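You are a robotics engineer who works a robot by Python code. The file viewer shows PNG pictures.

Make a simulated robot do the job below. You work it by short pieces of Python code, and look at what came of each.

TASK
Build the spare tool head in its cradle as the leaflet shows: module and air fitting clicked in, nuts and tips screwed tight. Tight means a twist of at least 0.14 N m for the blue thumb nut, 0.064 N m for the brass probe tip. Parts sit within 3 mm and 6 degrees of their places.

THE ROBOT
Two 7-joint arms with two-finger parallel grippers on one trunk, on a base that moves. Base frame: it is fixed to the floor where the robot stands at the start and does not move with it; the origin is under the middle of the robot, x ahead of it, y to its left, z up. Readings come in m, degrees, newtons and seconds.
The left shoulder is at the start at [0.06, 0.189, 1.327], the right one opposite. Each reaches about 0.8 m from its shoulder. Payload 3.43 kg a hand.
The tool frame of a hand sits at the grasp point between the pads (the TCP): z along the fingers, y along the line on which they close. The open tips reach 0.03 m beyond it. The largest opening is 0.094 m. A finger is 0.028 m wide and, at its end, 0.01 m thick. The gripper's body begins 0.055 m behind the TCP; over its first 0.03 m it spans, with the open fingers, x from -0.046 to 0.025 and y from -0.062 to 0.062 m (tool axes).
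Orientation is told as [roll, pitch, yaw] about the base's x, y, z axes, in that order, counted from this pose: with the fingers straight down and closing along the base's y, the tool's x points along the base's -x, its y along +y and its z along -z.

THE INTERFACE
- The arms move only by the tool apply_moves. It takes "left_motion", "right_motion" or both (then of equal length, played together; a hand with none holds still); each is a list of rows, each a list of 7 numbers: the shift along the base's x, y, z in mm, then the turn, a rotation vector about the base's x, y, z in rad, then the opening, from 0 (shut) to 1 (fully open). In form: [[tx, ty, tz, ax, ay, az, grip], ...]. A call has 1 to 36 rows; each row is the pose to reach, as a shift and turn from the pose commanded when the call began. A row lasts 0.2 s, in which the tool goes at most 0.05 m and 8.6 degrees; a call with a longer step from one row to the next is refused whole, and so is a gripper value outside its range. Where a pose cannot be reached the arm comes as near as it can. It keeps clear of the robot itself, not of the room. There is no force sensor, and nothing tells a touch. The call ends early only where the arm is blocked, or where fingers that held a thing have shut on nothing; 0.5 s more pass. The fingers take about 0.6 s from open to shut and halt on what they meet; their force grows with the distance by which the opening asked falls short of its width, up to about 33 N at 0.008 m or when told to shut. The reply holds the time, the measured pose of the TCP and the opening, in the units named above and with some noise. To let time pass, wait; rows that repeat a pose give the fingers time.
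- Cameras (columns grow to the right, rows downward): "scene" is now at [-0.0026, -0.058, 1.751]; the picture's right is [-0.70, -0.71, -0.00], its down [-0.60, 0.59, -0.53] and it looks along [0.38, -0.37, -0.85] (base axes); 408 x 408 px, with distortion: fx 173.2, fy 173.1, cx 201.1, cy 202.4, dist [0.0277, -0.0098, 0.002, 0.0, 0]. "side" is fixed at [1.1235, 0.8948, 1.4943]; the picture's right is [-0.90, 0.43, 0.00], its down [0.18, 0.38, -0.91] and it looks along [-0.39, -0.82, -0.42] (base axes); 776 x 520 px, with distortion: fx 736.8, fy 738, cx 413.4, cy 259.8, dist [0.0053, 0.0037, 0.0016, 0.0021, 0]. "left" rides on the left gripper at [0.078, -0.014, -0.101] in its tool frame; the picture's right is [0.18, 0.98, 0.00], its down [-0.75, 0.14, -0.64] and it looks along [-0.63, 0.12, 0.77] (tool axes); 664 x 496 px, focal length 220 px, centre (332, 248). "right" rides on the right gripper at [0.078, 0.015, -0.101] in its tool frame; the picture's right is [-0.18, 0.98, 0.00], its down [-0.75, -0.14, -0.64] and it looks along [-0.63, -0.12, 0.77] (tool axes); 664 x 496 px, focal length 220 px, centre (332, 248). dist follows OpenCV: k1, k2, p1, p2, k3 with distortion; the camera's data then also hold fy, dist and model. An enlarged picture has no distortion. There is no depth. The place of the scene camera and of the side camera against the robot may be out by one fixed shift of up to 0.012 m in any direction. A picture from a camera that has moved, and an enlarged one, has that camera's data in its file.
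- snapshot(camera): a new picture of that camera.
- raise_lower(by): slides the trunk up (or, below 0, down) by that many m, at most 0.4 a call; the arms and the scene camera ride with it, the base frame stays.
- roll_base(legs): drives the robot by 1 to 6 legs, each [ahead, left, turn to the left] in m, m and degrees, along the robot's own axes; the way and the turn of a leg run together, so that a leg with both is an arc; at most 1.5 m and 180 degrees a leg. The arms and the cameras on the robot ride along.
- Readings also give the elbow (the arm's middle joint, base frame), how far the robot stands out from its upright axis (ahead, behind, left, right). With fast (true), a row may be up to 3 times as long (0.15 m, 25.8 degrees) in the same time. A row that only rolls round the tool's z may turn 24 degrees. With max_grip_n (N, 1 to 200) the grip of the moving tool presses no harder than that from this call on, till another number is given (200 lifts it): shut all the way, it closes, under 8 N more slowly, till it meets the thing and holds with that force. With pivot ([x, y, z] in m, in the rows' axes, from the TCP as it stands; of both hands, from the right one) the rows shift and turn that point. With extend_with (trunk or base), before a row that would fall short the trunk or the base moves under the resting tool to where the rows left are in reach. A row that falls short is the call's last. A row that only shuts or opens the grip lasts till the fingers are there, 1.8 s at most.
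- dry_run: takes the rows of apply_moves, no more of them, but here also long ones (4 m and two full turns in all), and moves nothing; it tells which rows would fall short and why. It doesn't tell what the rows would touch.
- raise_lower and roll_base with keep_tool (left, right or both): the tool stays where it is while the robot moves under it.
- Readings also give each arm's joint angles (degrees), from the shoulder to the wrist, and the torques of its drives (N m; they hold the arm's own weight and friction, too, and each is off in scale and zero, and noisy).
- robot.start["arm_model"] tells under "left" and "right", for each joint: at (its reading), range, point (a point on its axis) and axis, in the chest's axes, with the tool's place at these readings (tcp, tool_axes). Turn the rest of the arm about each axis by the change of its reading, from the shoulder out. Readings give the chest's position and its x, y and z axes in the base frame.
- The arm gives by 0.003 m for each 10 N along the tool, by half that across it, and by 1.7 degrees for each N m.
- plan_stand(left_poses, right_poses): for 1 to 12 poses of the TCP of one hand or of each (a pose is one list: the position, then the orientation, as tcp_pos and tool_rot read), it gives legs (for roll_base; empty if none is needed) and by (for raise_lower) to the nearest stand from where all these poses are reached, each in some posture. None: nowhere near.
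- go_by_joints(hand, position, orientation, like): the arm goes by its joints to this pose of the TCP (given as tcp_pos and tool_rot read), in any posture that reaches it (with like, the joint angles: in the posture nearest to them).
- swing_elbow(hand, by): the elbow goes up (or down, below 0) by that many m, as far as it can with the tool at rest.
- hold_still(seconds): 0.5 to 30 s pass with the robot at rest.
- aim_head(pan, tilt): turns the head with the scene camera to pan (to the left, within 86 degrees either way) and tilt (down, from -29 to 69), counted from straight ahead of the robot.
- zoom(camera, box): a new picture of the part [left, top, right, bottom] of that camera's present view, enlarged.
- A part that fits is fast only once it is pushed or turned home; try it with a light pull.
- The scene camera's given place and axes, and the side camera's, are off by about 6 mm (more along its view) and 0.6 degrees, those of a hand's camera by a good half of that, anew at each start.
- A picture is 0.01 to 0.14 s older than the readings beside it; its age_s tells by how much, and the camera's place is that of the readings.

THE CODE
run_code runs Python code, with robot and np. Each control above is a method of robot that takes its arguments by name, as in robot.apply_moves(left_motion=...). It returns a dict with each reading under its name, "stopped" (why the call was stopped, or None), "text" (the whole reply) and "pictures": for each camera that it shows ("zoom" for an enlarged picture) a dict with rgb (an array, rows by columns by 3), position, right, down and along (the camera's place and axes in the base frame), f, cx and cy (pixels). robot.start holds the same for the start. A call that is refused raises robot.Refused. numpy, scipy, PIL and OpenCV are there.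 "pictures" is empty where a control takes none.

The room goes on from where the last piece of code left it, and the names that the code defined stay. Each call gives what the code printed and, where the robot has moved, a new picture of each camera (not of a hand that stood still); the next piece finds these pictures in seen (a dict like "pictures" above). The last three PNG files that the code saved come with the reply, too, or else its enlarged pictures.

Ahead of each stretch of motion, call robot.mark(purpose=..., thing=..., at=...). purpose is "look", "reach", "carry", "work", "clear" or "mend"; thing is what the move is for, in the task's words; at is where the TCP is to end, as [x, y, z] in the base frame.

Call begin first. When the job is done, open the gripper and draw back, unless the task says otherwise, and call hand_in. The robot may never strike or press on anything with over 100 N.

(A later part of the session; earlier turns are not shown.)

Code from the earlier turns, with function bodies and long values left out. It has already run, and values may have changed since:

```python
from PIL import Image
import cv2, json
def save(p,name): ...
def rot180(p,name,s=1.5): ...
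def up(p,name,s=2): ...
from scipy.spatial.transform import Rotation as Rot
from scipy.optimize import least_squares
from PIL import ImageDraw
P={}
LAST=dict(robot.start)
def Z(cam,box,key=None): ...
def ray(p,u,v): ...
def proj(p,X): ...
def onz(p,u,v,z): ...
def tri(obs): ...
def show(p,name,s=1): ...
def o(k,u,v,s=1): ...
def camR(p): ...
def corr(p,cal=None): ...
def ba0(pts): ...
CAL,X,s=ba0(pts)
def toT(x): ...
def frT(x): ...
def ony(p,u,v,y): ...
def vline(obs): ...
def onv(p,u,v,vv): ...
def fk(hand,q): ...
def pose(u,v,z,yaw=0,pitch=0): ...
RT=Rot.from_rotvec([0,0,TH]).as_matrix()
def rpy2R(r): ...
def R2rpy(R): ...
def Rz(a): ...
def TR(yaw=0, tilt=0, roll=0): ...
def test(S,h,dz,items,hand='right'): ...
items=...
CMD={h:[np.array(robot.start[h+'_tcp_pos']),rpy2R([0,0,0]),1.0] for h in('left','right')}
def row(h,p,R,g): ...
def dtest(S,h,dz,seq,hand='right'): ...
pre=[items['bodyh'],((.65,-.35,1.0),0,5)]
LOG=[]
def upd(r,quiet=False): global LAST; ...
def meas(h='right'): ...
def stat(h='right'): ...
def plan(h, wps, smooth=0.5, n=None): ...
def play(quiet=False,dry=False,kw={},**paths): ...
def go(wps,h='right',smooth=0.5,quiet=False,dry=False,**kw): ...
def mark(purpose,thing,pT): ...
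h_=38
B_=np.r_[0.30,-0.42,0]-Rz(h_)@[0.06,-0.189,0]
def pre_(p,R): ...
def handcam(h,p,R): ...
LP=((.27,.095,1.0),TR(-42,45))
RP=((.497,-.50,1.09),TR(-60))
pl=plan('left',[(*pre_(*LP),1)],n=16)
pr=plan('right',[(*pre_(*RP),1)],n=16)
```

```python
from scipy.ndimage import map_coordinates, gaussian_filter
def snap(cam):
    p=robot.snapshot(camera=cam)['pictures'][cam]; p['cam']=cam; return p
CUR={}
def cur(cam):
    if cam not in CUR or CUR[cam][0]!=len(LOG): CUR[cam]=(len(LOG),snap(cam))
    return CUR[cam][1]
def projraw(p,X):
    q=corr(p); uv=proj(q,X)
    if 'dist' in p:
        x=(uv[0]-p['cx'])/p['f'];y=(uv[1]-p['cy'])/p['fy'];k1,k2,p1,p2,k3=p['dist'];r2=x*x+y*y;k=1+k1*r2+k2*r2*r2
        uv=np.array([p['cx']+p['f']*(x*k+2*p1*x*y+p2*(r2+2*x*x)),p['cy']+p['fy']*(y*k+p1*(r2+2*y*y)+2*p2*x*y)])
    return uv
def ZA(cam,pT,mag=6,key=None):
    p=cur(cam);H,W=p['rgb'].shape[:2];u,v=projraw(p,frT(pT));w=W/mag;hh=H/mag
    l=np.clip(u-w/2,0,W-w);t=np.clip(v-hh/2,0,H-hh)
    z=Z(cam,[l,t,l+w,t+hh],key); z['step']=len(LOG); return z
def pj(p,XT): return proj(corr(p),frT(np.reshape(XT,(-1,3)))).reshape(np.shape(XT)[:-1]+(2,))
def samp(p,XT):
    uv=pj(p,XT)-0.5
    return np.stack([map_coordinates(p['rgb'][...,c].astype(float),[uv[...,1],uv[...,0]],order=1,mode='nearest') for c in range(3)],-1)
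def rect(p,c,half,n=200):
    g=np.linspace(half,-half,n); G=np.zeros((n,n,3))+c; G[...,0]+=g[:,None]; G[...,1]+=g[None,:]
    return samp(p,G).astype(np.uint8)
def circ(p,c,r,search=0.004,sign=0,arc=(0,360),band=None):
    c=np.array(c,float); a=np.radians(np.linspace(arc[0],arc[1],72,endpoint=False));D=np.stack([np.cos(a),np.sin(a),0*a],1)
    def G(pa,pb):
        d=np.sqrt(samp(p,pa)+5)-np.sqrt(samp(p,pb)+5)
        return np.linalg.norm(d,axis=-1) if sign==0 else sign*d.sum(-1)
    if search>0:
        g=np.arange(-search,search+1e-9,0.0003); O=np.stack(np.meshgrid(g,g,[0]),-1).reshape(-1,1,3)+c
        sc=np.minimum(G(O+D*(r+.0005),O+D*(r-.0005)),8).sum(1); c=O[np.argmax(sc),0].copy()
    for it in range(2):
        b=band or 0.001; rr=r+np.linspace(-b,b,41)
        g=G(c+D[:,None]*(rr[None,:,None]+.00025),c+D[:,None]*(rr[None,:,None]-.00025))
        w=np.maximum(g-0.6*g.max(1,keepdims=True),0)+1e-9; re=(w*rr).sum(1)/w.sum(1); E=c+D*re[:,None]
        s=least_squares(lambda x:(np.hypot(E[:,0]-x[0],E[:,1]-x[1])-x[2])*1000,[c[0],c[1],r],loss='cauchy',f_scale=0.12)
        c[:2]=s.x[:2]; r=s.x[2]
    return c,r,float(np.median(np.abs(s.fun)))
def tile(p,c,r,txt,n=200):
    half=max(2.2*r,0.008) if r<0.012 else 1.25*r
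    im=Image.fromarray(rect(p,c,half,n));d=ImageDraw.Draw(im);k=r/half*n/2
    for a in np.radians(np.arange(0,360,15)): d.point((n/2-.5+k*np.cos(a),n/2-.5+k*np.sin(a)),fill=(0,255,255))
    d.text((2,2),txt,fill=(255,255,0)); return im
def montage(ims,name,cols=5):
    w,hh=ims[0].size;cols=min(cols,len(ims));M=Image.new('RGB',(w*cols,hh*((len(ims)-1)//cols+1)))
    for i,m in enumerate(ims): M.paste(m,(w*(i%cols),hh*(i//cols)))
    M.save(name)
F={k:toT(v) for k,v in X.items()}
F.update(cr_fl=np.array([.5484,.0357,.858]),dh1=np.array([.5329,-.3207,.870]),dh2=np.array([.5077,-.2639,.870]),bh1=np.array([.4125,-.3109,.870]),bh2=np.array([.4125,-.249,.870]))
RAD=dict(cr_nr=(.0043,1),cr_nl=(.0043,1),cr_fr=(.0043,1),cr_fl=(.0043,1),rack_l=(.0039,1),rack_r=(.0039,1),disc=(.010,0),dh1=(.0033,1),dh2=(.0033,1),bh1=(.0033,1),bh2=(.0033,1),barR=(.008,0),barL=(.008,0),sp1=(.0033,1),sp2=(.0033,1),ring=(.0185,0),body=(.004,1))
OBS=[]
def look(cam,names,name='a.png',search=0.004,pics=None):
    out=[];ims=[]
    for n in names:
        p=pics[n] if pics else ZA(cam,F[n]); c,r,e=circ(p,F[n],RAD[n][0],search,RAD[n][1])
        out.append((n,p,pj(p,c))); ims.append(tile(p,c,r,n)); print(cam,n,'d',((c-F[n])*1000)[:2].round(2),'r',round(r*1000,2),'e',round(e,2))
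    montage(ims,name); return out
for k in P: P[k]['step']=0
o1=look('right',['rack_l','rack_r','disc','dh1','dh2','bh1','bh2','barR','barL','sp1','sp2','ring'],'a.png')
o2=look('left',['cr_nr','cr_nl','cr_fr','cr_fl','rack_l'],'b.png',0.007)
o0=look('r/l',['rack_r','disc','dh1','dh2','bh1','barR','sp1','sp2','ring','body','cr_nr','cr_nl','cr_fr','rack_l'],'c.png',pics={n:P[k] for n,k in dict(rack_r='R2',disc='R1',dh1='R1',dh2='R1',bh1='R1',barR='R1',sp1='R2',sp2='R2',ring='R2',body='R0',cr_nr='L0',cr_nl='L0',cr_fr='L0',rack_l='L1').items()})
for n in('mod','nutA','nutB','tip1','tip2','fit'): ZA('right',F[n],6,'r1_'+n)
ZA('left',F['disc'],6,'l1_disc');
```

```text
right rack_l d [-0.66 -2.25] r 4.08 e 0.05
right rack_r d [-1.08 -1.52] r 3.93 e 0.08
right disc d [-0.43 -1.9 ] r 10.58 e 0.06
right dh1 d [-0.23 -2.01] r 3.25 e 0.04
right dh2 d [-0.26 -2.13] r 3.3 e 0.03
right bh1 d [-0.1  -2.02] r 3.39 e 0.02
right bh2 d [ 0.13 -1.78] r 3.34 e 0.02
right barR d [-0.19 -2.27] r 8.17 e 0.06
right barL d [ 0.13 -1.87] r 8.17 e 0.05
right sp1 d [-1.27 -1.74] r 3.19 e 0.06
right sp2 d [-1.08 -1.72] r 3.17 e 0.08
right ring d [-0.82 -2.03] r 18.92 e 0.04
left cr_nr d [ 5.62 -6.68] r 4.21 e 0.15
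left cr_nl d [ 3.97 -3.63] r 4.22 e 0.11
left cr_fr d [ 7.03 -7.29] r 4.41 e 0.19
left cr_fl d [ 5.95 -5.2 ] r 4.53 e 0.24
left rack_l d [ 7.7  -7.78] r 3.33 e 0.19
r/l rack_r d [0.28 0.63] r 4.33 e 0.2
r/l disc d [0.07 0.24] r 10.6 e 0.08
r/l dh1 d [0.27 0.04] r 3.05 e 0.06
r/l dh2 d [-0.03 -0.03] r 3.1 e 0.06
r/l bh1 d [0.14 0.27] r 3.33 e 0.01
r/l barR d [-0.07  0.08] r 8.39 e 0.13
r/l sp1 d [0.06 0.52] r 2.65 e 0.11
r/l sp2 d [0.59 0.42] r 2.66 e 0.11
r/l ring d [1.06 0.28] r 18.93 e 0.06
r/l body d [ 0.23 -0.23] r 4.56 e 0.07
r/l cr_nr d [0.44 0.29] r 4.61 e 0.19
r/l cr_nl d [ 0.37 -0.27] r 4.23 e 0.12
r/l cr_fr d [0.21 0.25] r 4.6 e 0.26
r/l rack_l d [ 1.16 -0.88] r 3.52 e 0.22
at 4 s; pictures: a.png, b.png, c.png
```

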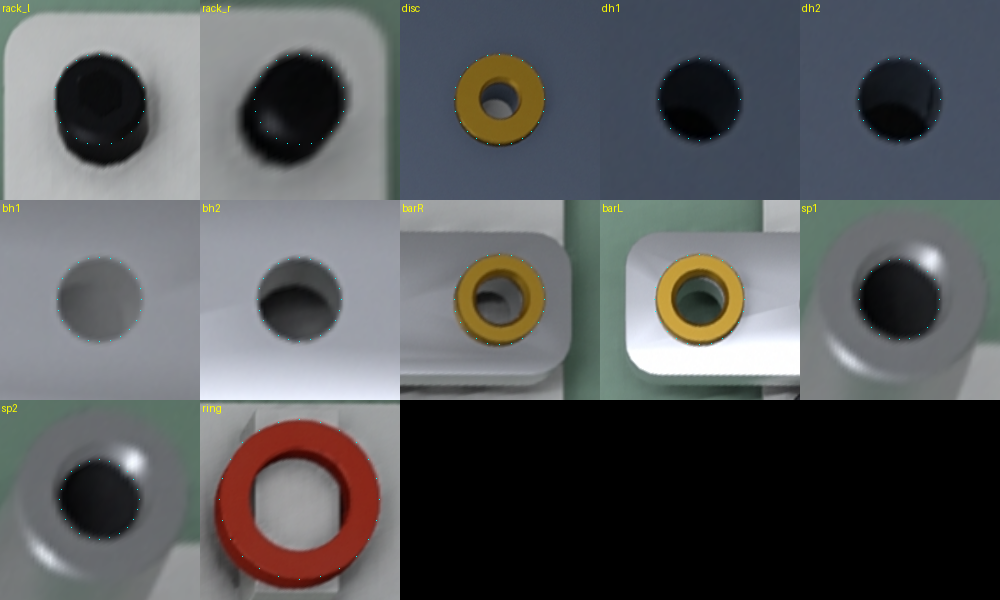

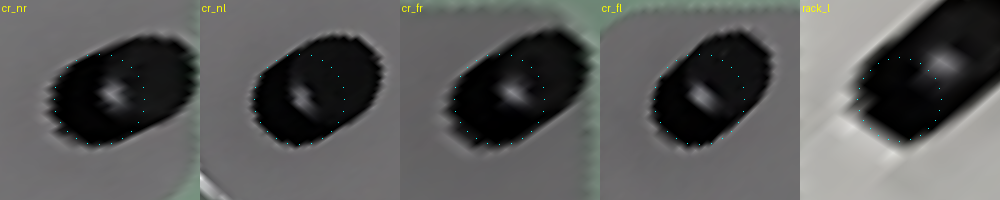

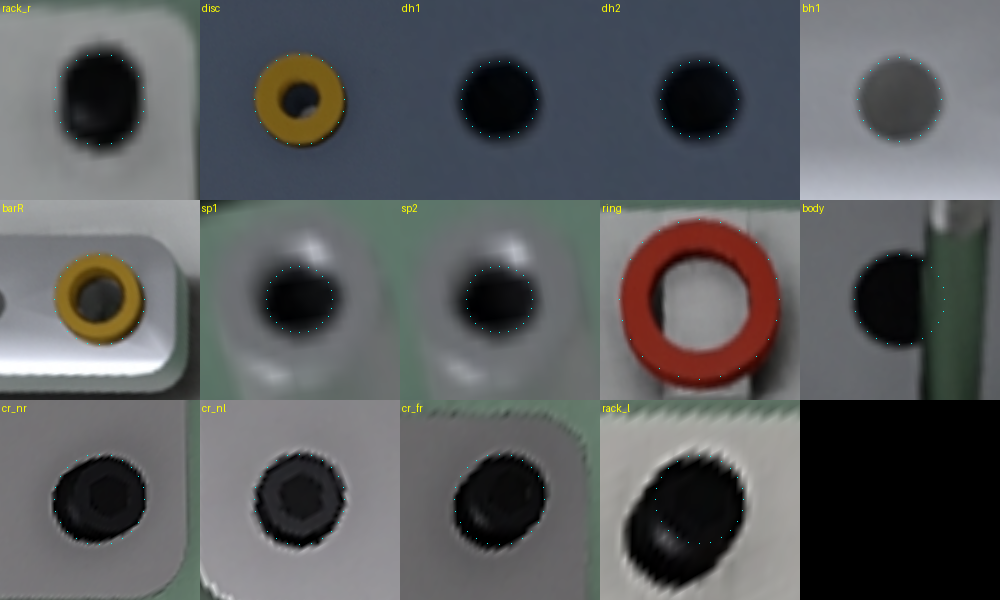

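```python
from scipy import ndimage as ndi
def blob(p,c,half=0.016,n=240):
    im=rect(p,np.array(c,float),half,n).astype(float).mean(-1); im=gaussian_filter(im,1)
    bg=np.median(im); lo=np.percentile(im,1.5); m=ndi.binary_fill_holes(im<lo+0.6*(bg-lo))
    m=ndi.binary_opening(m,iterations=6); L,k=ndi.label(m); best=None
    for i in range(1,k+1):
        ys,xs=np.nonzero(L==i); A=len(ys)*(2*half/n)**2
        if A<25e-6: continue
        mm=cv2.moments(cv2.convexHull(np.c_[xs,ys].astype(np.int32))); x,y=mm['m10']/mm['m00'],mm['m01']/mm['m00']
        dd=np.hypot(x-n/2,y-n/2)
        if best is None or dd<best[0]: best=(dd,x,y,A)
    if best is None: return np.array(c,float),0.004,9.9
    _,x,y,A=best; return np.array(c)+[half-y*2*half/(n-1),half-x*2*half/(n-1),0],np.sqrt(A/np.pi),0.
def look(cam,names,name='a.png',search=0.004,pics=None,mag=6):
    out=[];ims=[];s=''
    for n in names:
        p=pics[n] if pics else ZA(cam,F[n],mag)
        c,r,e=blob(p,F[n],0.022 if search>0.005 else 0.016) if n[:3] in('cr_','rac','tra') else circ(p,F[n],RAD[n][0],search,RAD[n][1])
        out.append((n,p,pj(p,c))); ims.append(tile(p,c,r,n,160)); s+=f"{n} {((c-F[n])*1000)[:2].round(2)} r{r*1000:.2f} e{e:.2f}; "
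    print(cam,s); montage(ims,name,7); return out
def redo(ol,name,search=0.004): return look(ol[0][1]['cam'],[x[0] for x in ol],name,search,{x[0]:x[1] for x in ol})
RAD['disc']=(.0105,0);RAD['ring']=(.0188,0);RAD['body']=(.0046,1)
o0=redo(o0,'t.png');o1=redo(o1,'t.png');o2=redo(o2,'t.png',0.007)
OBS=[x for x in o0+o1+o2 if x[0] not in('ring','barR','barL','disc')]
os_=look('side',['cr_nr','cr_nl','rack_l','rack_r','dh1','dh2','bh1','bh2','sp1','sp2','body'],'a.png',0.0051)
d=Rz(-9.5)@(frT(B_)-[0.001,0.0018,0])/0.9954; print(d)
mark('reach','tool head body',RP[0])
upd(robot.roll_base(legs=[[float(d[0]),float(d[1]),19.1]]),True); print(LAST['text'])
```

```text
right rack_r [0.3  0.49] r4.53 e0.00; disc [0.05 0.23] r10.62 e0.08; dh1 [0.27 0.04] r3.05 e0.06; dh2 [-0.03 -0.03] r3.10 e0.06; bh1 [0.14 0.27] r3.33 e0.01; barR [-0.07  0.08] r8.39 e0.13; sp1 [0.06 0.52] r2.65 e0.11; sp2 [0.59 0.42] r2.66 e0.11; ring [1.06 0.28] r18.93 e0.07; body [ 0.23 -0.2 ] r4.54 e0.08; cr_nr [0.46 0.32] r4.59 e0.00; cr_nl [ 0.35 -0.24] r4.30 e0.00; cr_fr [0.01 0.26] r4.74 e0.00; rack_l [-0.56  0.27] r4.91 e0.00; 
right rack_l [-1.59 -2.46] r4.63 e0.00; rack_r [-1.92 -0.91] r4.57 e0.00; disc [-0.43 -1.9 ] r10.58 e0.06; dh1 [-0.23 -2.01] r3.25 e0.04; dh2 [-0.26 -2.13] r3.30 e0.03; bh1 [-0.1  -2.02] r3.39 e0.02; bh2 [ 0.13 -1.78] r3.34 e0.02; barR [-0.19 -2.27] r8.17 e0.06; barL [ 0.13 -1.87] r8.17 e0.05; sp1 [-1.27 -1.74] r3.19 e0.06; sp2 [-1.08 -1.72] r3.17 e0.08; ring [-0.82 -2.03] r18.92 e0.04; 
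left cr_nr [ 6.51 -8.84] r5.72 e0.00; cr_nl [ 4.88 -5.21] r5.33 e0.00; cr_fr [ 8.11 -9.1 ] r5.85 e0.00; cr_fl [ 7.03 -6.35] r5.54 e0.00; rack_l [ 10.68 -11.19] r5.79 e0.00; 
side cr_nr [0.49 2.76] r5.77 e0.00; cr_nl [0.56 3.19] r5.58 e0.00; rack_l [0.18 3.13] r5.59 e0.00; rack_r [-0.14  3.07] r5.86 e0.00; dh1 [0.53 2.32] r3.24 e0.06; dh2 [0.09 1.6 ] r3.29 e0.03; bh1 [0.08 1.74] r3.38 e0.05; bh2 [0.06 1.57] r3.37 e0.05; sp1 [-0.12  1.49] r3.11 e0.27; sp2 [0.16 1.22] r2.79 e0.17; body [-0.38  1.  ] r4.81 e0.09; 
[-0.0284 -0.3389  0.    ]
time_s: 6.5
left_tcp_pos: [0.2858, -0.0067, 1.1407]
left_tool_rot: [-0.1, -45.1, -60.8]
left_grip_width: 0.094
left_joint angles: [35.4, 16.7, 45.3, 97.7, 50.5, 56.1, -157.6]
left_joint torques: [-1.0, -11.27, -5.82, -3.86, 0.17, 1.05, 0.09]
left_elbow: [0.1403, 0.0182, 1.5252]
right_tcp_pos: [0.3049, -0.6429, 1.2296]
right_tool_rot: [-0.2, 0.3, -79.1]
right_grip_width: 0.0938
right_joint angles: [60.1, -11.7, 21.2, 135.6, 0.0, 35.0, 37.9]
right_joint torques: [-0.26, -3.84, -8.77, -3.32, 0.02, 0.04, -0.05]
right_elbow: [0.1674, -0.5206, 1.635]
trunk travel left (down, up): [-0.903, 0.087]
robot x, y, heading: [0.0293, -0.3431, 18.8]
stands out: [0.417, 0.23, 0.432, 0.427]
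chest position: [0.0297, -0.345, 1.3316]
chest axes: [[0.9464, 0.3229, -0.0004], [-0.3229, 0.9464, 0.0009], [0.0007, -0.0007, 1.0]]
head pan, tilt: [-44.4, 57.7]
at 6 s; pictures: scene, right, left, side, t.png, a.png
```

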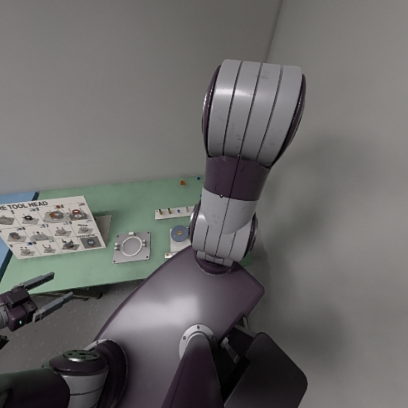

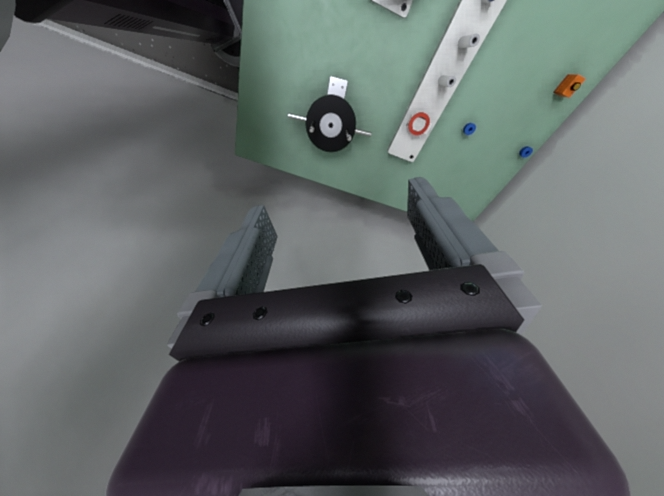

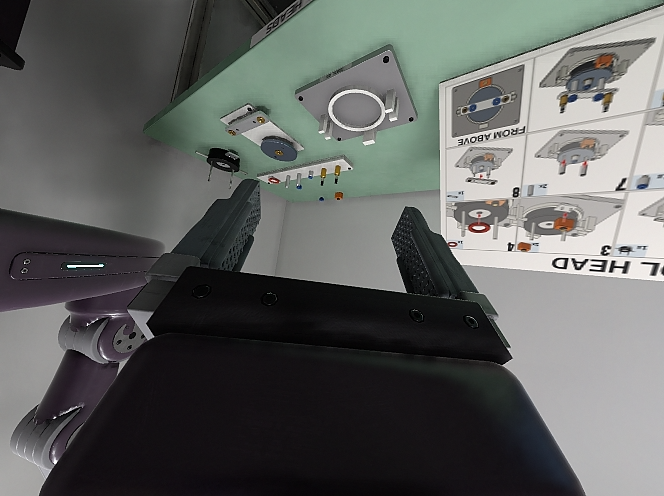

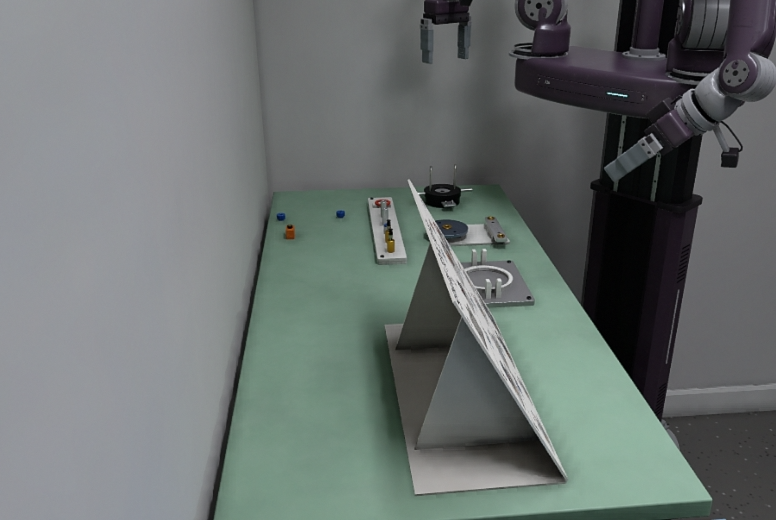

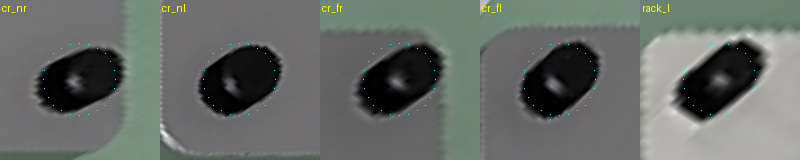

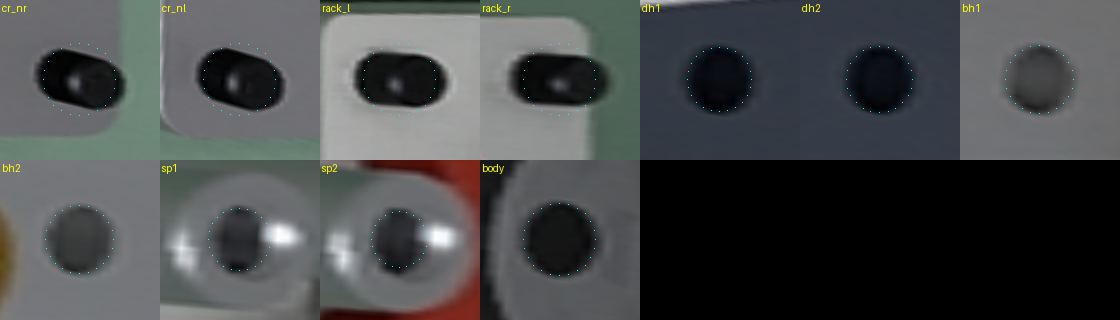

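```python
OBS+=os_
RAD.update(nutA=(.003,1),nutB=(.003,1))
o3=look('right',['rack_r','sp1','sp2','body'],'t.png',0.0051)
o4=look('left',['cr_nr','cr_nl','cr_fr','cr_fl','rack_l','dh1','dh2','bh1','bh2'],'t.png',0.009)
for n in('mod','nutA','nutB','ring'): ZA('right',F[n],6,'r2_'+n)
ZA('left',F['mod'],6,'l2_mod');ZA('left',[.483,-.044,.87],5,'l2_cr');ZA('left',F['fit'],6,'l2_fit')
redo(o3+o4,'a.png',0.009)
upd(robot.raise_lower(by=-0.14),True); print(LAST['text'])
for h in CMD: CMD[h]=[np.array(LAST[h+'_tcp_pos']),rpy2R(LAST[h+'_tool_rot']),1.0]
show(ZA('right',[.497,-.519,.885],4,'r3_body'),'b.png',1.5)
show(ZA('left',[.483,-.044,.87],4,'l3_cr'),'c.png',1.5)
```

```text
right rack_r [ 0.7  -1.49] r4.30 e0.00; sp1 [ 1.02 -1.07] r3.30 e0.03; sp2 [ 1.11 -1.25] r3.34 e0.05; body [ 0.09 -2.45] r4.78 e0.02; 
left cr_nr [ 3.93 -2.6 ] r5.12 e0.00; cr_nl [ 2.86 -1.37] r4.87 e0.00; cr_fr [ 5.2  -3.08] r5.38 e0.00; cr_fl [ 4.87 -1.8 ] r5.20 e0.00; rack_l [ 7.29 -4.39] r5.48 e0.00; dh1 [ 6.76 -6.31] r3.36 e0.09; dh2 [ 5.76 -5.52] r3.37 e0.07; bh1 [ 4.81 -5.53] r3.41 e0.06; bh2 [ 4.68 -4.61] r3.41 e0.05; 
right rack_r [ 0.7  -1.49] r4.30 e0.00; sp1 [ 1.02 -1.07] r3.30 e0.03; sp2 [ 1.11 -1.25] r3.34 e0.05; body [ 0.09 -2.45] r4.78 e0.02; cr_nr [ 3.93 -2.6 ] r5.12 e0.00; cr_nl [ 2.86 -1.37] r4.87 e0.00; cr_fr [ 5.2  -3.08] r5.38 e0.00; cr_fl [ 4.87 -1.8 ] r5.20 e0.00; rack_l [ 7.29 -4.39] r5.48 e0.00; dh1 [ 6.76 -6.31] r3.36 e0.09; dh2 [ 5.76 -5.52] r3.37 e0.07; bh1 [ 4.81 -5.53] r3.41 e0.06; bh2 [ 4.68 -4.61] r3.41 e0.05; 
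time_s: 8.7
left_tcp_pos: [0.2864, -0.0055, 0.9998]
left_tool_rot: [-0.1, -45.1, -60.7]
left_grip_width: 0.094
left_joint angles: [35.4, 16.7, 45.3, 97.7, 50.5, 56.2, -157.6]
left_joint torques: [-0.99, -10.59, -5.67, -4.29, 0.22, 1.01, 0.03]
left_elbow: [0.1425, 0.02, 1.3868]
right_tcp_pos: [0.3047, -0.6413, 1.0898]
right_tool_rot: [-0.1, 0.2, -79.1]
right_grip_width: 0.0938
right_joint angles: [60.1, -11.9, 21.5, 135.4, 0.0, 35.1, 37.8]
right_joint torques: [-0.18, -3.41, -8.41, -3.26, -0.01, -0.11, -0.02]
right_elbow: [0.1675, -0.5214, 1.4942]
trunk travel left (down, up): [-0.763, 0.227]
robot x, y, heading: [0.0293, -0.3431, 18.8]
stands out: [0.417, 0.23, 0.433, 0.426]
chest position: [0.0283, -0.3439, 1.1914]
chest axes: [[0.9464, 0.3229, -0.0004], [-0.3229, 0.9464, -0.0001], [0.0004, 0.0002, 1.0]]
head pan, tilt: [-44.4, 57.7]
at 9 s; pictures: scene, right, left, side, a.png, b.png, c.png
```

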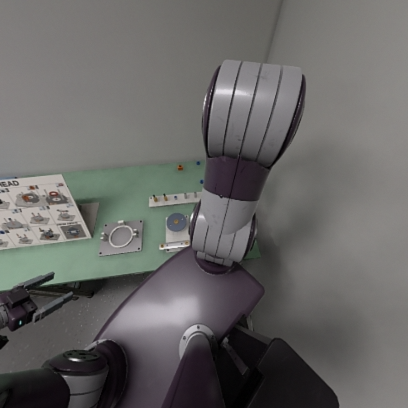

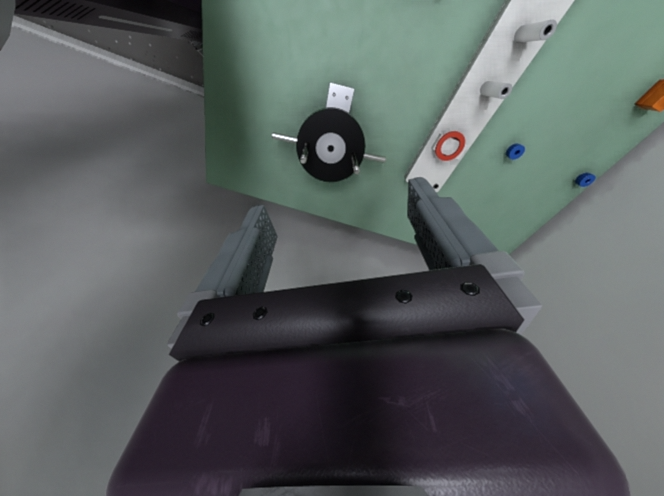

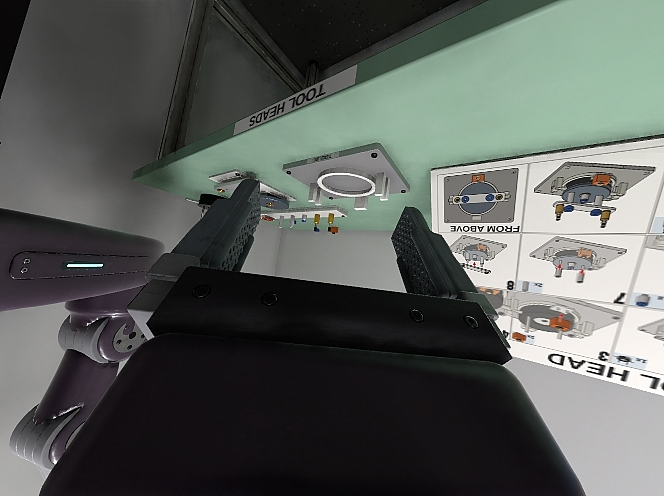

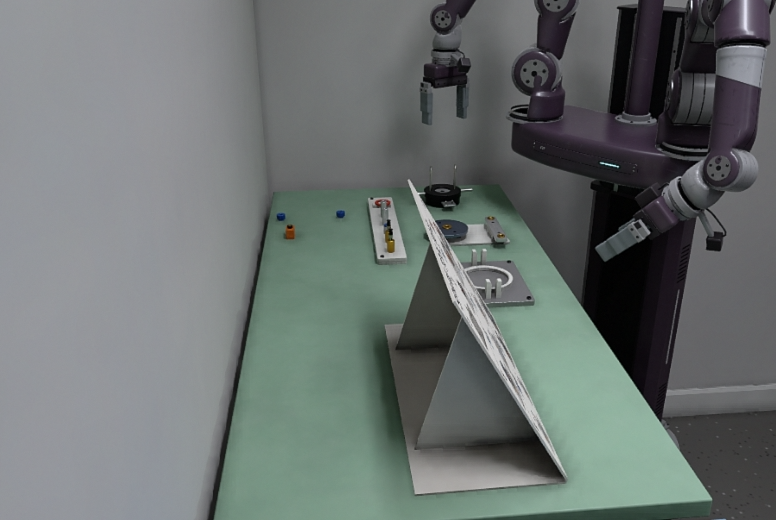

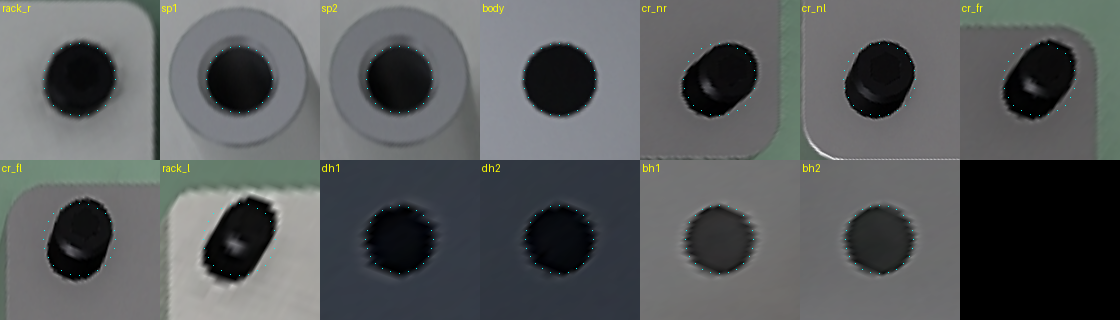

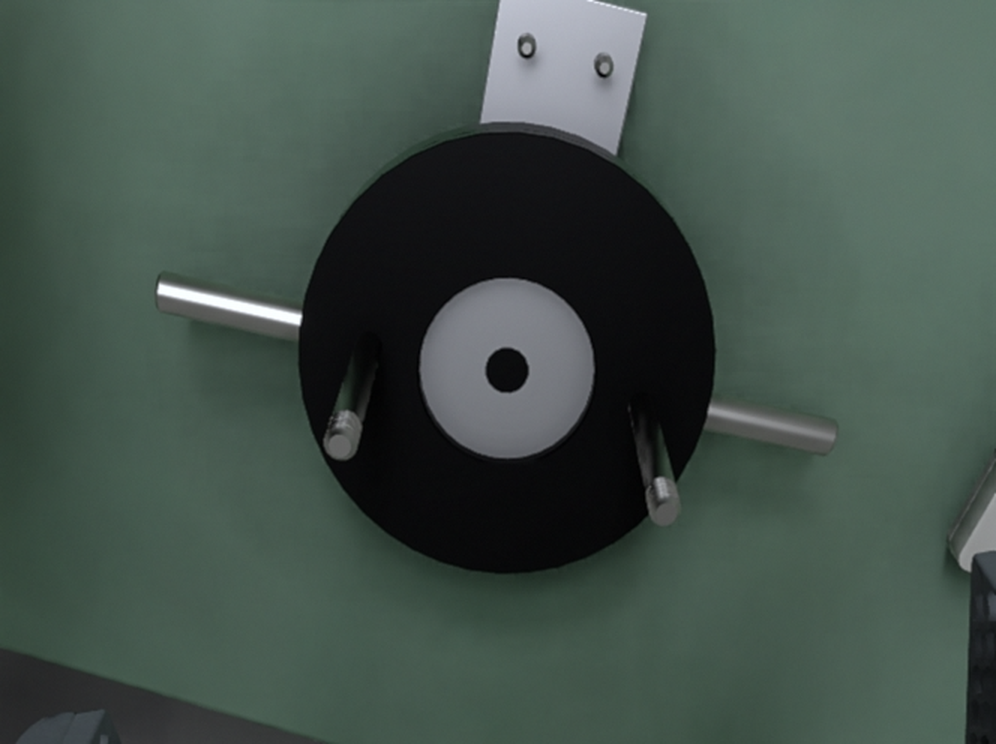

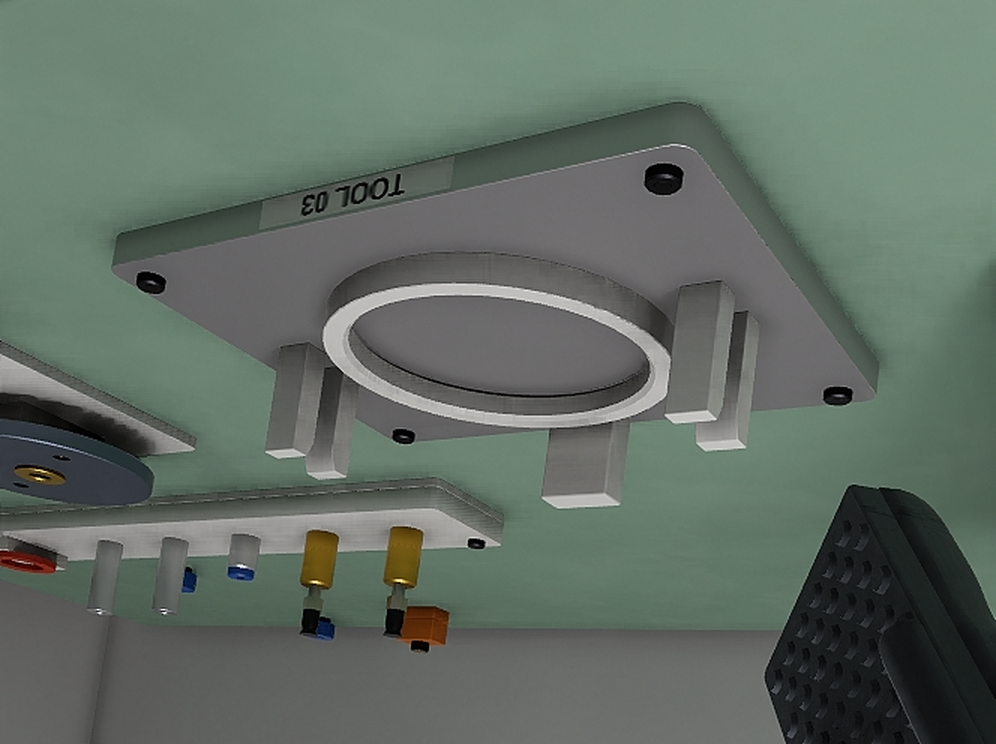

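```python
o5=look('right',['sp1','sp2','body'],'t.png',0.0051)
def blobpix(p,u,v,w=22):
    im=p['rgb'].astype(float).mean(-1);u=int(u);v=int(v);sub=im[v-w:v+w,u-w:u+w];bg=np.median(sub);lo=np.percentile(sub,2)
    m=ndi.binary_fill_holes(sub<lo+0.5*(bg-lo));L,k=ndi.label(m);i=np.argmax(np.bincount(L.ravel())[1:])+1
    ys,xs=np.nonzero(L==i);return np.array([u-w+xs.mean()+.5,v-w+ys.mean()+.5])
o6=[(n,P['l3_cr'],blobpix(P['l3_cr'],u/1.5,v/1.5,w)) for n,(u,v,w) in dict(cr_nl=(664,179,22),cr_nr=(150,283,16),cr_fr=(403,436,12),cr_fl=(838,395,15),rack_l=(476,544,10)).items()]
OBS+=o3+o4+o5+o6
RD=[robot.start]+LOG
for cam in('right','left'):
    for st in range(4):
        p=[x[1] for x in OBS if x[1]['cam']==cam and x[1]['step']==st][0]; R=rpy2R(RD[st][cam+'_tool_rot'])
        print(cam,st,(R.T@(p['position']-RD[st][cam+'_tcp_pos'])*1000).round(2),np.degrees(Rot.from_matrix(R.T@camR(p)).as_rotvec()).round(2))
ADJ={}
def corr(p,cal=None,adj=None):
    c=(cal or CAL)[p['cam']]+(ADJ if adj is None else adj).get((p['cam'],p.get('step')),0)
    if '_R' not in p: p['_R']=camR(p)
    R=p['_R']; R2=R@Rot.from_rotvec(c[3:]).as_matrix()
    q=dict(p); q['position']=p['position']+R@c[:3]; q['right'],q['down'],q['along']=R2.T; return q
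def ba(sp=0.0003,sr=0.03,verbose=True):
    names=sorted({n for n,_,_ in OBS if sum(m==n for m,_,_ in OBS)>1}); cams=['side','left','right']
    views=sorted({(p['cam'],p['step']) for _,p,_ in OBS if p['cam'] in('left','right')}); ob=[x for x in OBS if x[0] in names]
    nv=len(views); ip=np.array([names.index(n) for n,_,_ in ob]);ic=np.array([cams.index(p['cam']) for _,p,_ in ob])
    iv=np.array([views.index((p['cam'],p['step'])) if p['cam']!='side' else nv for _,p,_ in ob])
    Rm=np.array([camR(p) for _,p,_ in ob]);Pm=np.array([p['position'] for _,p,_ in ob])
    Dm=np.array([[(uv[0]-p['cx'])/p['f'],(uv[1]-p['cy'])/p.get('fy',p['f']),1] for _,p,uv in ob]);Dm/=np.linalg.norm(Dm,axis=1)[:,None]
    sg=np.where(ic==0,1.0e-4,3e-4)
    def parts(x): return x[:18].reshape(3,6),np.r_[x[18:18+6*nv],np.zeros(6)].reshape(-1,6),x[18+6*nv:].reshape(-1,3)
    def err(x):
        C,A,Q=parts(x);c=C[ic]+A[iv]; d=np.einsum('nji,nj->ni',Rm,Q[ip]-Pm)-c[:,:3]; d=Rot.from_rotvec(-c[:,3:]).apply(d); L=np.linalg.norm(d,axis=1)
        return np.cross(d/L[:,None],Dm),L
    def res(x):
        C,A,Q=parts(x);e,L=err(x)
        return np.r_[(e/sg[:,None]).ravel(),(C/np.array([[.009]*3+[.0105]*3]+2*[[.0035]*3+[.006]*3])).ravel(),(A[:-1]/np.array([sp]*3+[np.radians(sr)]*3)).ravel()]
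    x0=np.r_[np.concatenate([CAL[c] for c in cams]),np.zeros(6*nv),np.concatenate([frT(F[n]) for n in names])]
    s=least_squares(res,x0,loss='soft_l1',f_scale=2,x_scale=1e-3); C,A,Q=parts(s.x); sd=parts(np.sqrt(np.diag(np.linalg.inv(s.jac.T@s.jac))))
    for i,c in enumerate(cams): CAL[c]=C[i]; print(c,(C[i,:3]*1000).round(2),np.degrees(C[i,3:]).round(3),'sd',(sd[0][i,:3]*1000).round(2))
    ADJ.clear(); ADJ.update({v:A[i] for i,v in enumerate(views)})
    e,L=err(s.x); em=np.linalg.norm(e,axis=1)*L*1000; print('cost',s.cost,'n',len(ob),'rms mm',np.sqrt((em**2).mean()),[(ob[i][0],ob[i][1]['cam'],ob[i][1]['step'],round(em[i],2)) for i in np.argsort(-em)[:4]])
    for i,n in enumerate(names):
        F[n]=toT(Q[i])
        if verbose: print('  ',n,(F[n]*1000).round(2),(sd[2][i]*1000).round(2))
    if verbose:
        for v in views: print('  ',v,(ADJ[v][:3]*1000).round(2),np.degrees(ADJ[v][3:]).round(3))
ba(0.00005,0.005,False);ba()
```

```text
right sp1 [ 3.76 -0.64] r3.35 e0.02; sp2 [ 3.93 -0.89] r3.34 e0.02; body [ 2.39 -2.22] r4.87 e0.02; 
right 0 [ 78.13  14.84 -99.67] [-28.9  -34.86  95.93]
right 1 [ 77.49  14.94 -99.49] [-28.73 -35.02  96.11]
right 2 [  78.65   14.39 -100.24] [-29.18 -34.97  96.04]
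right 3 [  77.23   15.75 -100.06] [-29.13 -35.01  96.07]
left 0 [ 76.73 -14.36 -98.28] [-33.07 -27.51  75.86]
left 1 [ 77.14 -15.03 -99.86] [-33.42 -27.41  75.92]
left 2 [ 78.28 -12.71 -98.93] [-33.13 -27.63  75.92]
left 3 [  78.23  -14.39 -100.02] [-33.11 -27.69  75.86]
side [3.28 2.04 4.71] [-0.057  0.059 -0.209] sd [1.74 1.87 1.44]
left [ 2.14  5.4  -0.72] [ 0.567 -0.182  0.007] sd [0.52 0.82 0.4 ]
right [-6.55 -0.29 -2.29] [-0.62   0.343  0.518] sd [0.49 0.58 0.71]
cost 97.8664990798005 n 56 rms mm 0.26357151581220173 [('rack_r', 'right', 0, np.float64(0.86)), ('rack_r', 'right', 1, np.float64(0.64)), ('rack_r', 'side', 1, np.float64(0.52)), ('bh2', 'right', 1, np.float64(0.43))]
side [2.4  5.65 6.45] [ 0.037  0.089 -0.29 ] sd [2.12 2.25 2.44]
left [ 0.8   3.14 -0.54] [ 0.46  -0.078  0.001] sd [0.8  1.53 0.78]
right [-4.42  0.54 -0.9 ] [-0.485  0.106  0.351] sd [0.58 0.92 1.3 ]
cost 24.752981958863707 n 56 rms mm 0.08202448802151517 [('rack_r', 'side', 1, np.float64(0.21)), ('rack_l', 'left', 0, np.float64(0.18)), ('rack_r', 'right', 0, np.float64(0.17)), ('rack_r', 'right', 2, np.float64(0.16))]
   bh1 [ 411.92 -312.09  871.81] [0.36 0.42 1.13]
   bh2 [ 412.08 -250.01  871.92] [0.37 0.45 1.12]
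   body [ 495.87 -520.16  876.45] [0.4  0.39 1.24]
   cr_fl [548.41  34.5  859.66] [0.61 0.68 1.32]
   cr_fr [ 548.14 -125.77  859.32] [0.52 0.6  1.24]
   cr_nl [418.25  34.77 859.88] [0.53 0.68 1.26]
   cr_nr [ 417.95 -125.52  859.56] [0.43 0.6  1.18]
   dh1 [ 532.43 -321.96  871.69] [0.42 0.42 1.19]
   dh2 [ 506.98 -265.25  871.84] [0.41 0.44 1.17]
   rack_l [ 673.39 -170.31  862.97] [0.58 0.49 1.26]
   rack_r [ 673.01 -523.28  862.46] [0.53 0.5  1.32]
   sp1 [ 653.16 -346.64  899.97] [0.52 0.45 1.27]
   sp2 [ 653.12 -396.78  899.84] [0.51 0.44 1.28]
   ('left', 0) [ 0.22  0.24 -0.05] [-0.018 -0.017  0.017]
   ('left', 1) [-0.08 -0.21 -0.2 ] [ 0.023 -0.013  0.001]
   ('left', 2) [-0.29 -0.11  0.01] [ 0.001  0.019 -0.036]
   ('left', 3) [0.15 0.11 0.25] [-0.002  0.011  0.014]
   ('right', 0) [-0.06  0.13 -0.06] [-0.016 -0.006 -0.012]
   ('right', 1) [ 0.6   0.27 -0.14] [-0.006  0.041  0.032]
   ('right', 2) [ 0.14 -0.14  0.13] [ 0.012 -0.004  0.013]
   ('right', 3) [-1.11 -0.25  0.06] [ 0.007 -0.025 -0.031]
at 9 s; pictures: t.png
```

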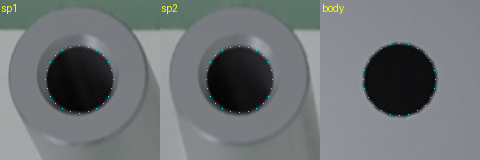

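```python
OFF={'right':np.array([.078,.0147,-.0999]),'left':np.array([.078,-.0143,-.0995])}
RC={}
for cam in('right','left'):
    RC[cam]=Rot.from_matrix([rpy2R(RD[st][cam+'_tool_rot']).T@camR([x[1] for x in OBS if x[1]['cam']==cam and x[1]['step']==st][0]) for st in range(4)]).mean().as_matrix()
def tool(p=None):
    p=p or cur('right'); R=camR(p)@RC[p['cam']].T; return toT(p['position']-R@OFF[p['cam']]),RT.T@R
def t2T(x,p=None):
    t,R=tool(p); return t+np.array(x)@R.T
def T2t(x,p=None):
    t,R=tool(p); return (np.array(x)-t)@R
def ov(p,name,pts=(),lines=(),s=1.5,flip=False,gam=1,crop=None):
    im=Image.fromarray((255*(p['rgb']/255.)**gam).astype(np.uint8)); im=im.resize((int(im.width*s),int(im.height*s)),Image.LANCZOS); d=ImageDraw.Draw(im)
    for q in pts:
        u,v=pj(p,np.array(q))*s-.5; d.line([u-5,v,u+5,v],fill=(255,0,255)); d.line([u,v-5,u,v+5],fill=(255,0,255))
    for l in lines:
        for u,v in pj(p,np.array(l))*s-.5: d.ellipse([u-.7,v-.7,u+.7,v+.7],fill=(0,255,255))
    if flip: im=im.rotate(180)
    if name: im.save(name)
    return im
def fingers(w=None):
    w=LAST['right_grip_width'] if w is None else w
    return [t2T([x,s*w/2,z]) for x in(-.014,0,.014) for s in(-1,1) for z in(.03,0)]
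ov(ZA('right',t2T([0,.047,.015]),6,'fa'),'a.png',fingers(),gam=.7)
ov(ZA('right',t2T([0,-.047,.015]),6,'fb'),'b.png',fingers(),gam=.7)
ov(ZA('side',t2T([0,0,-.02]),6,'fs'),'c.png',fingers(),gam=.7)
```

```text
at 9 s; pictures: a.png, b.png, c.png
```

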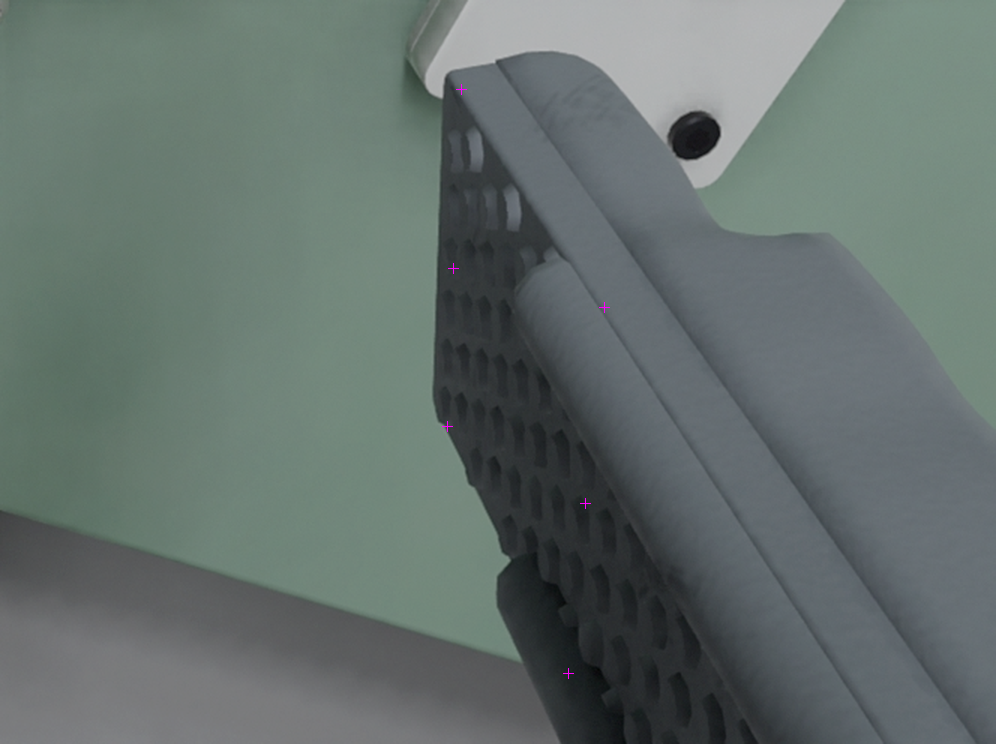

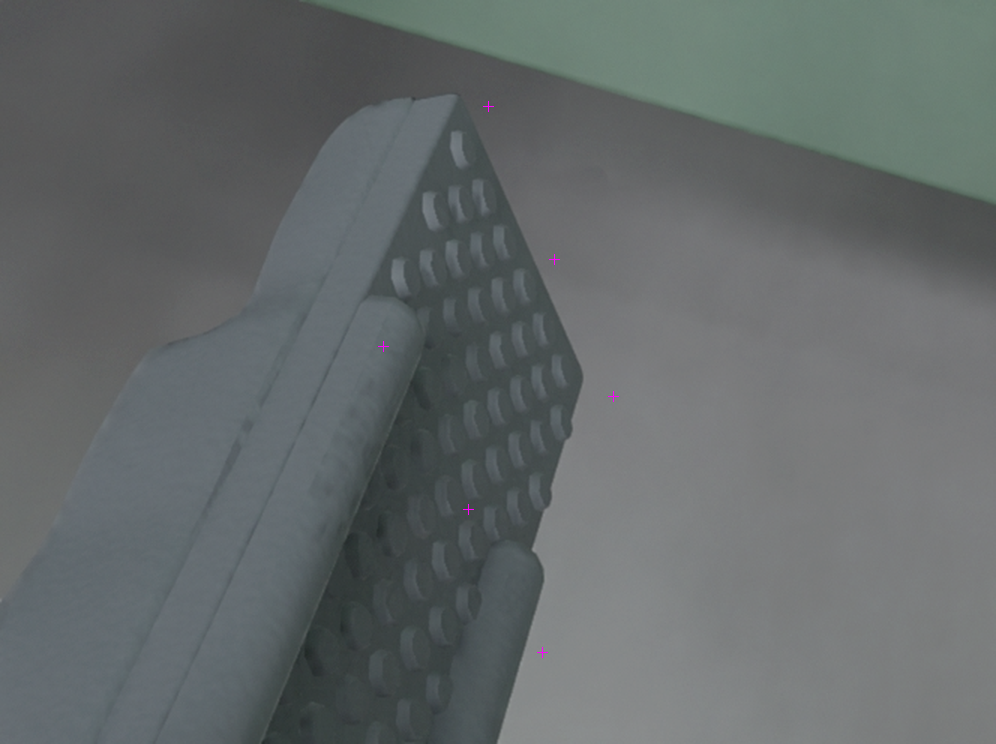

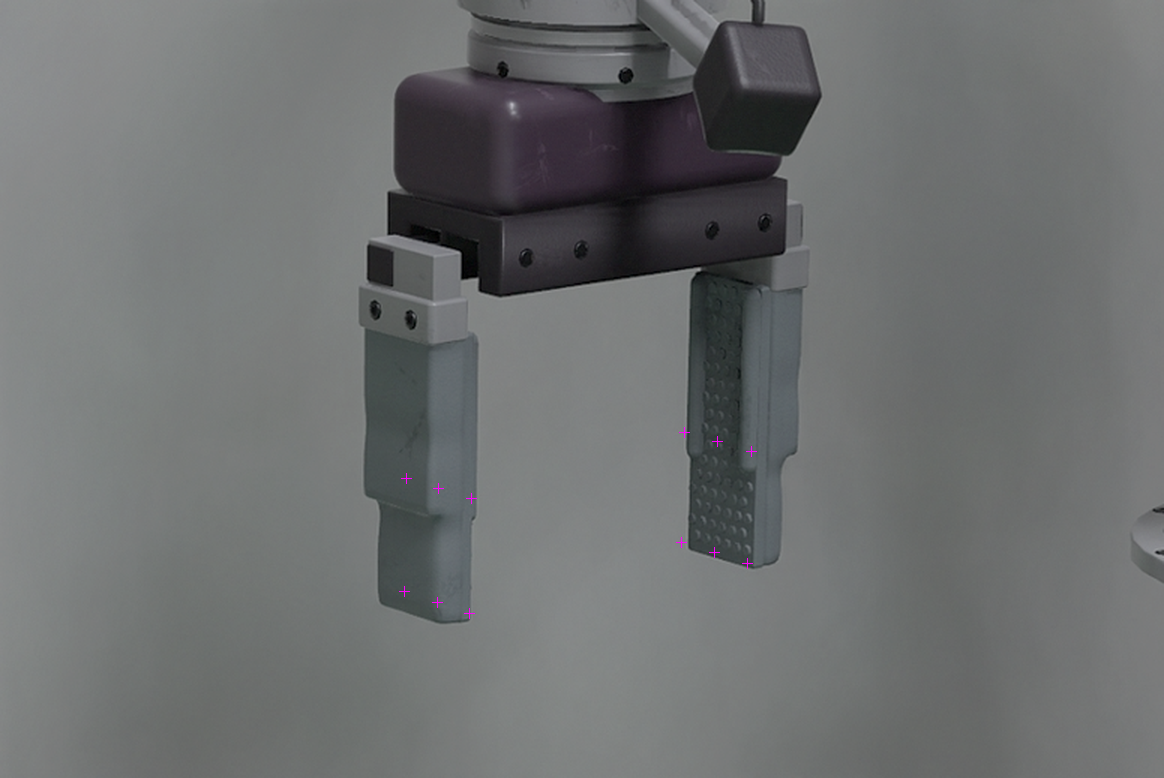

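```python
ov(Z('right',[165,285,276,368],'pa'),'a.png',gam=.5)
ov(Z('right',[390,255,530,345],'pb'),'b.png',gam=.5)
```

```text
at 9 s; pictures: a.png, b.png
```

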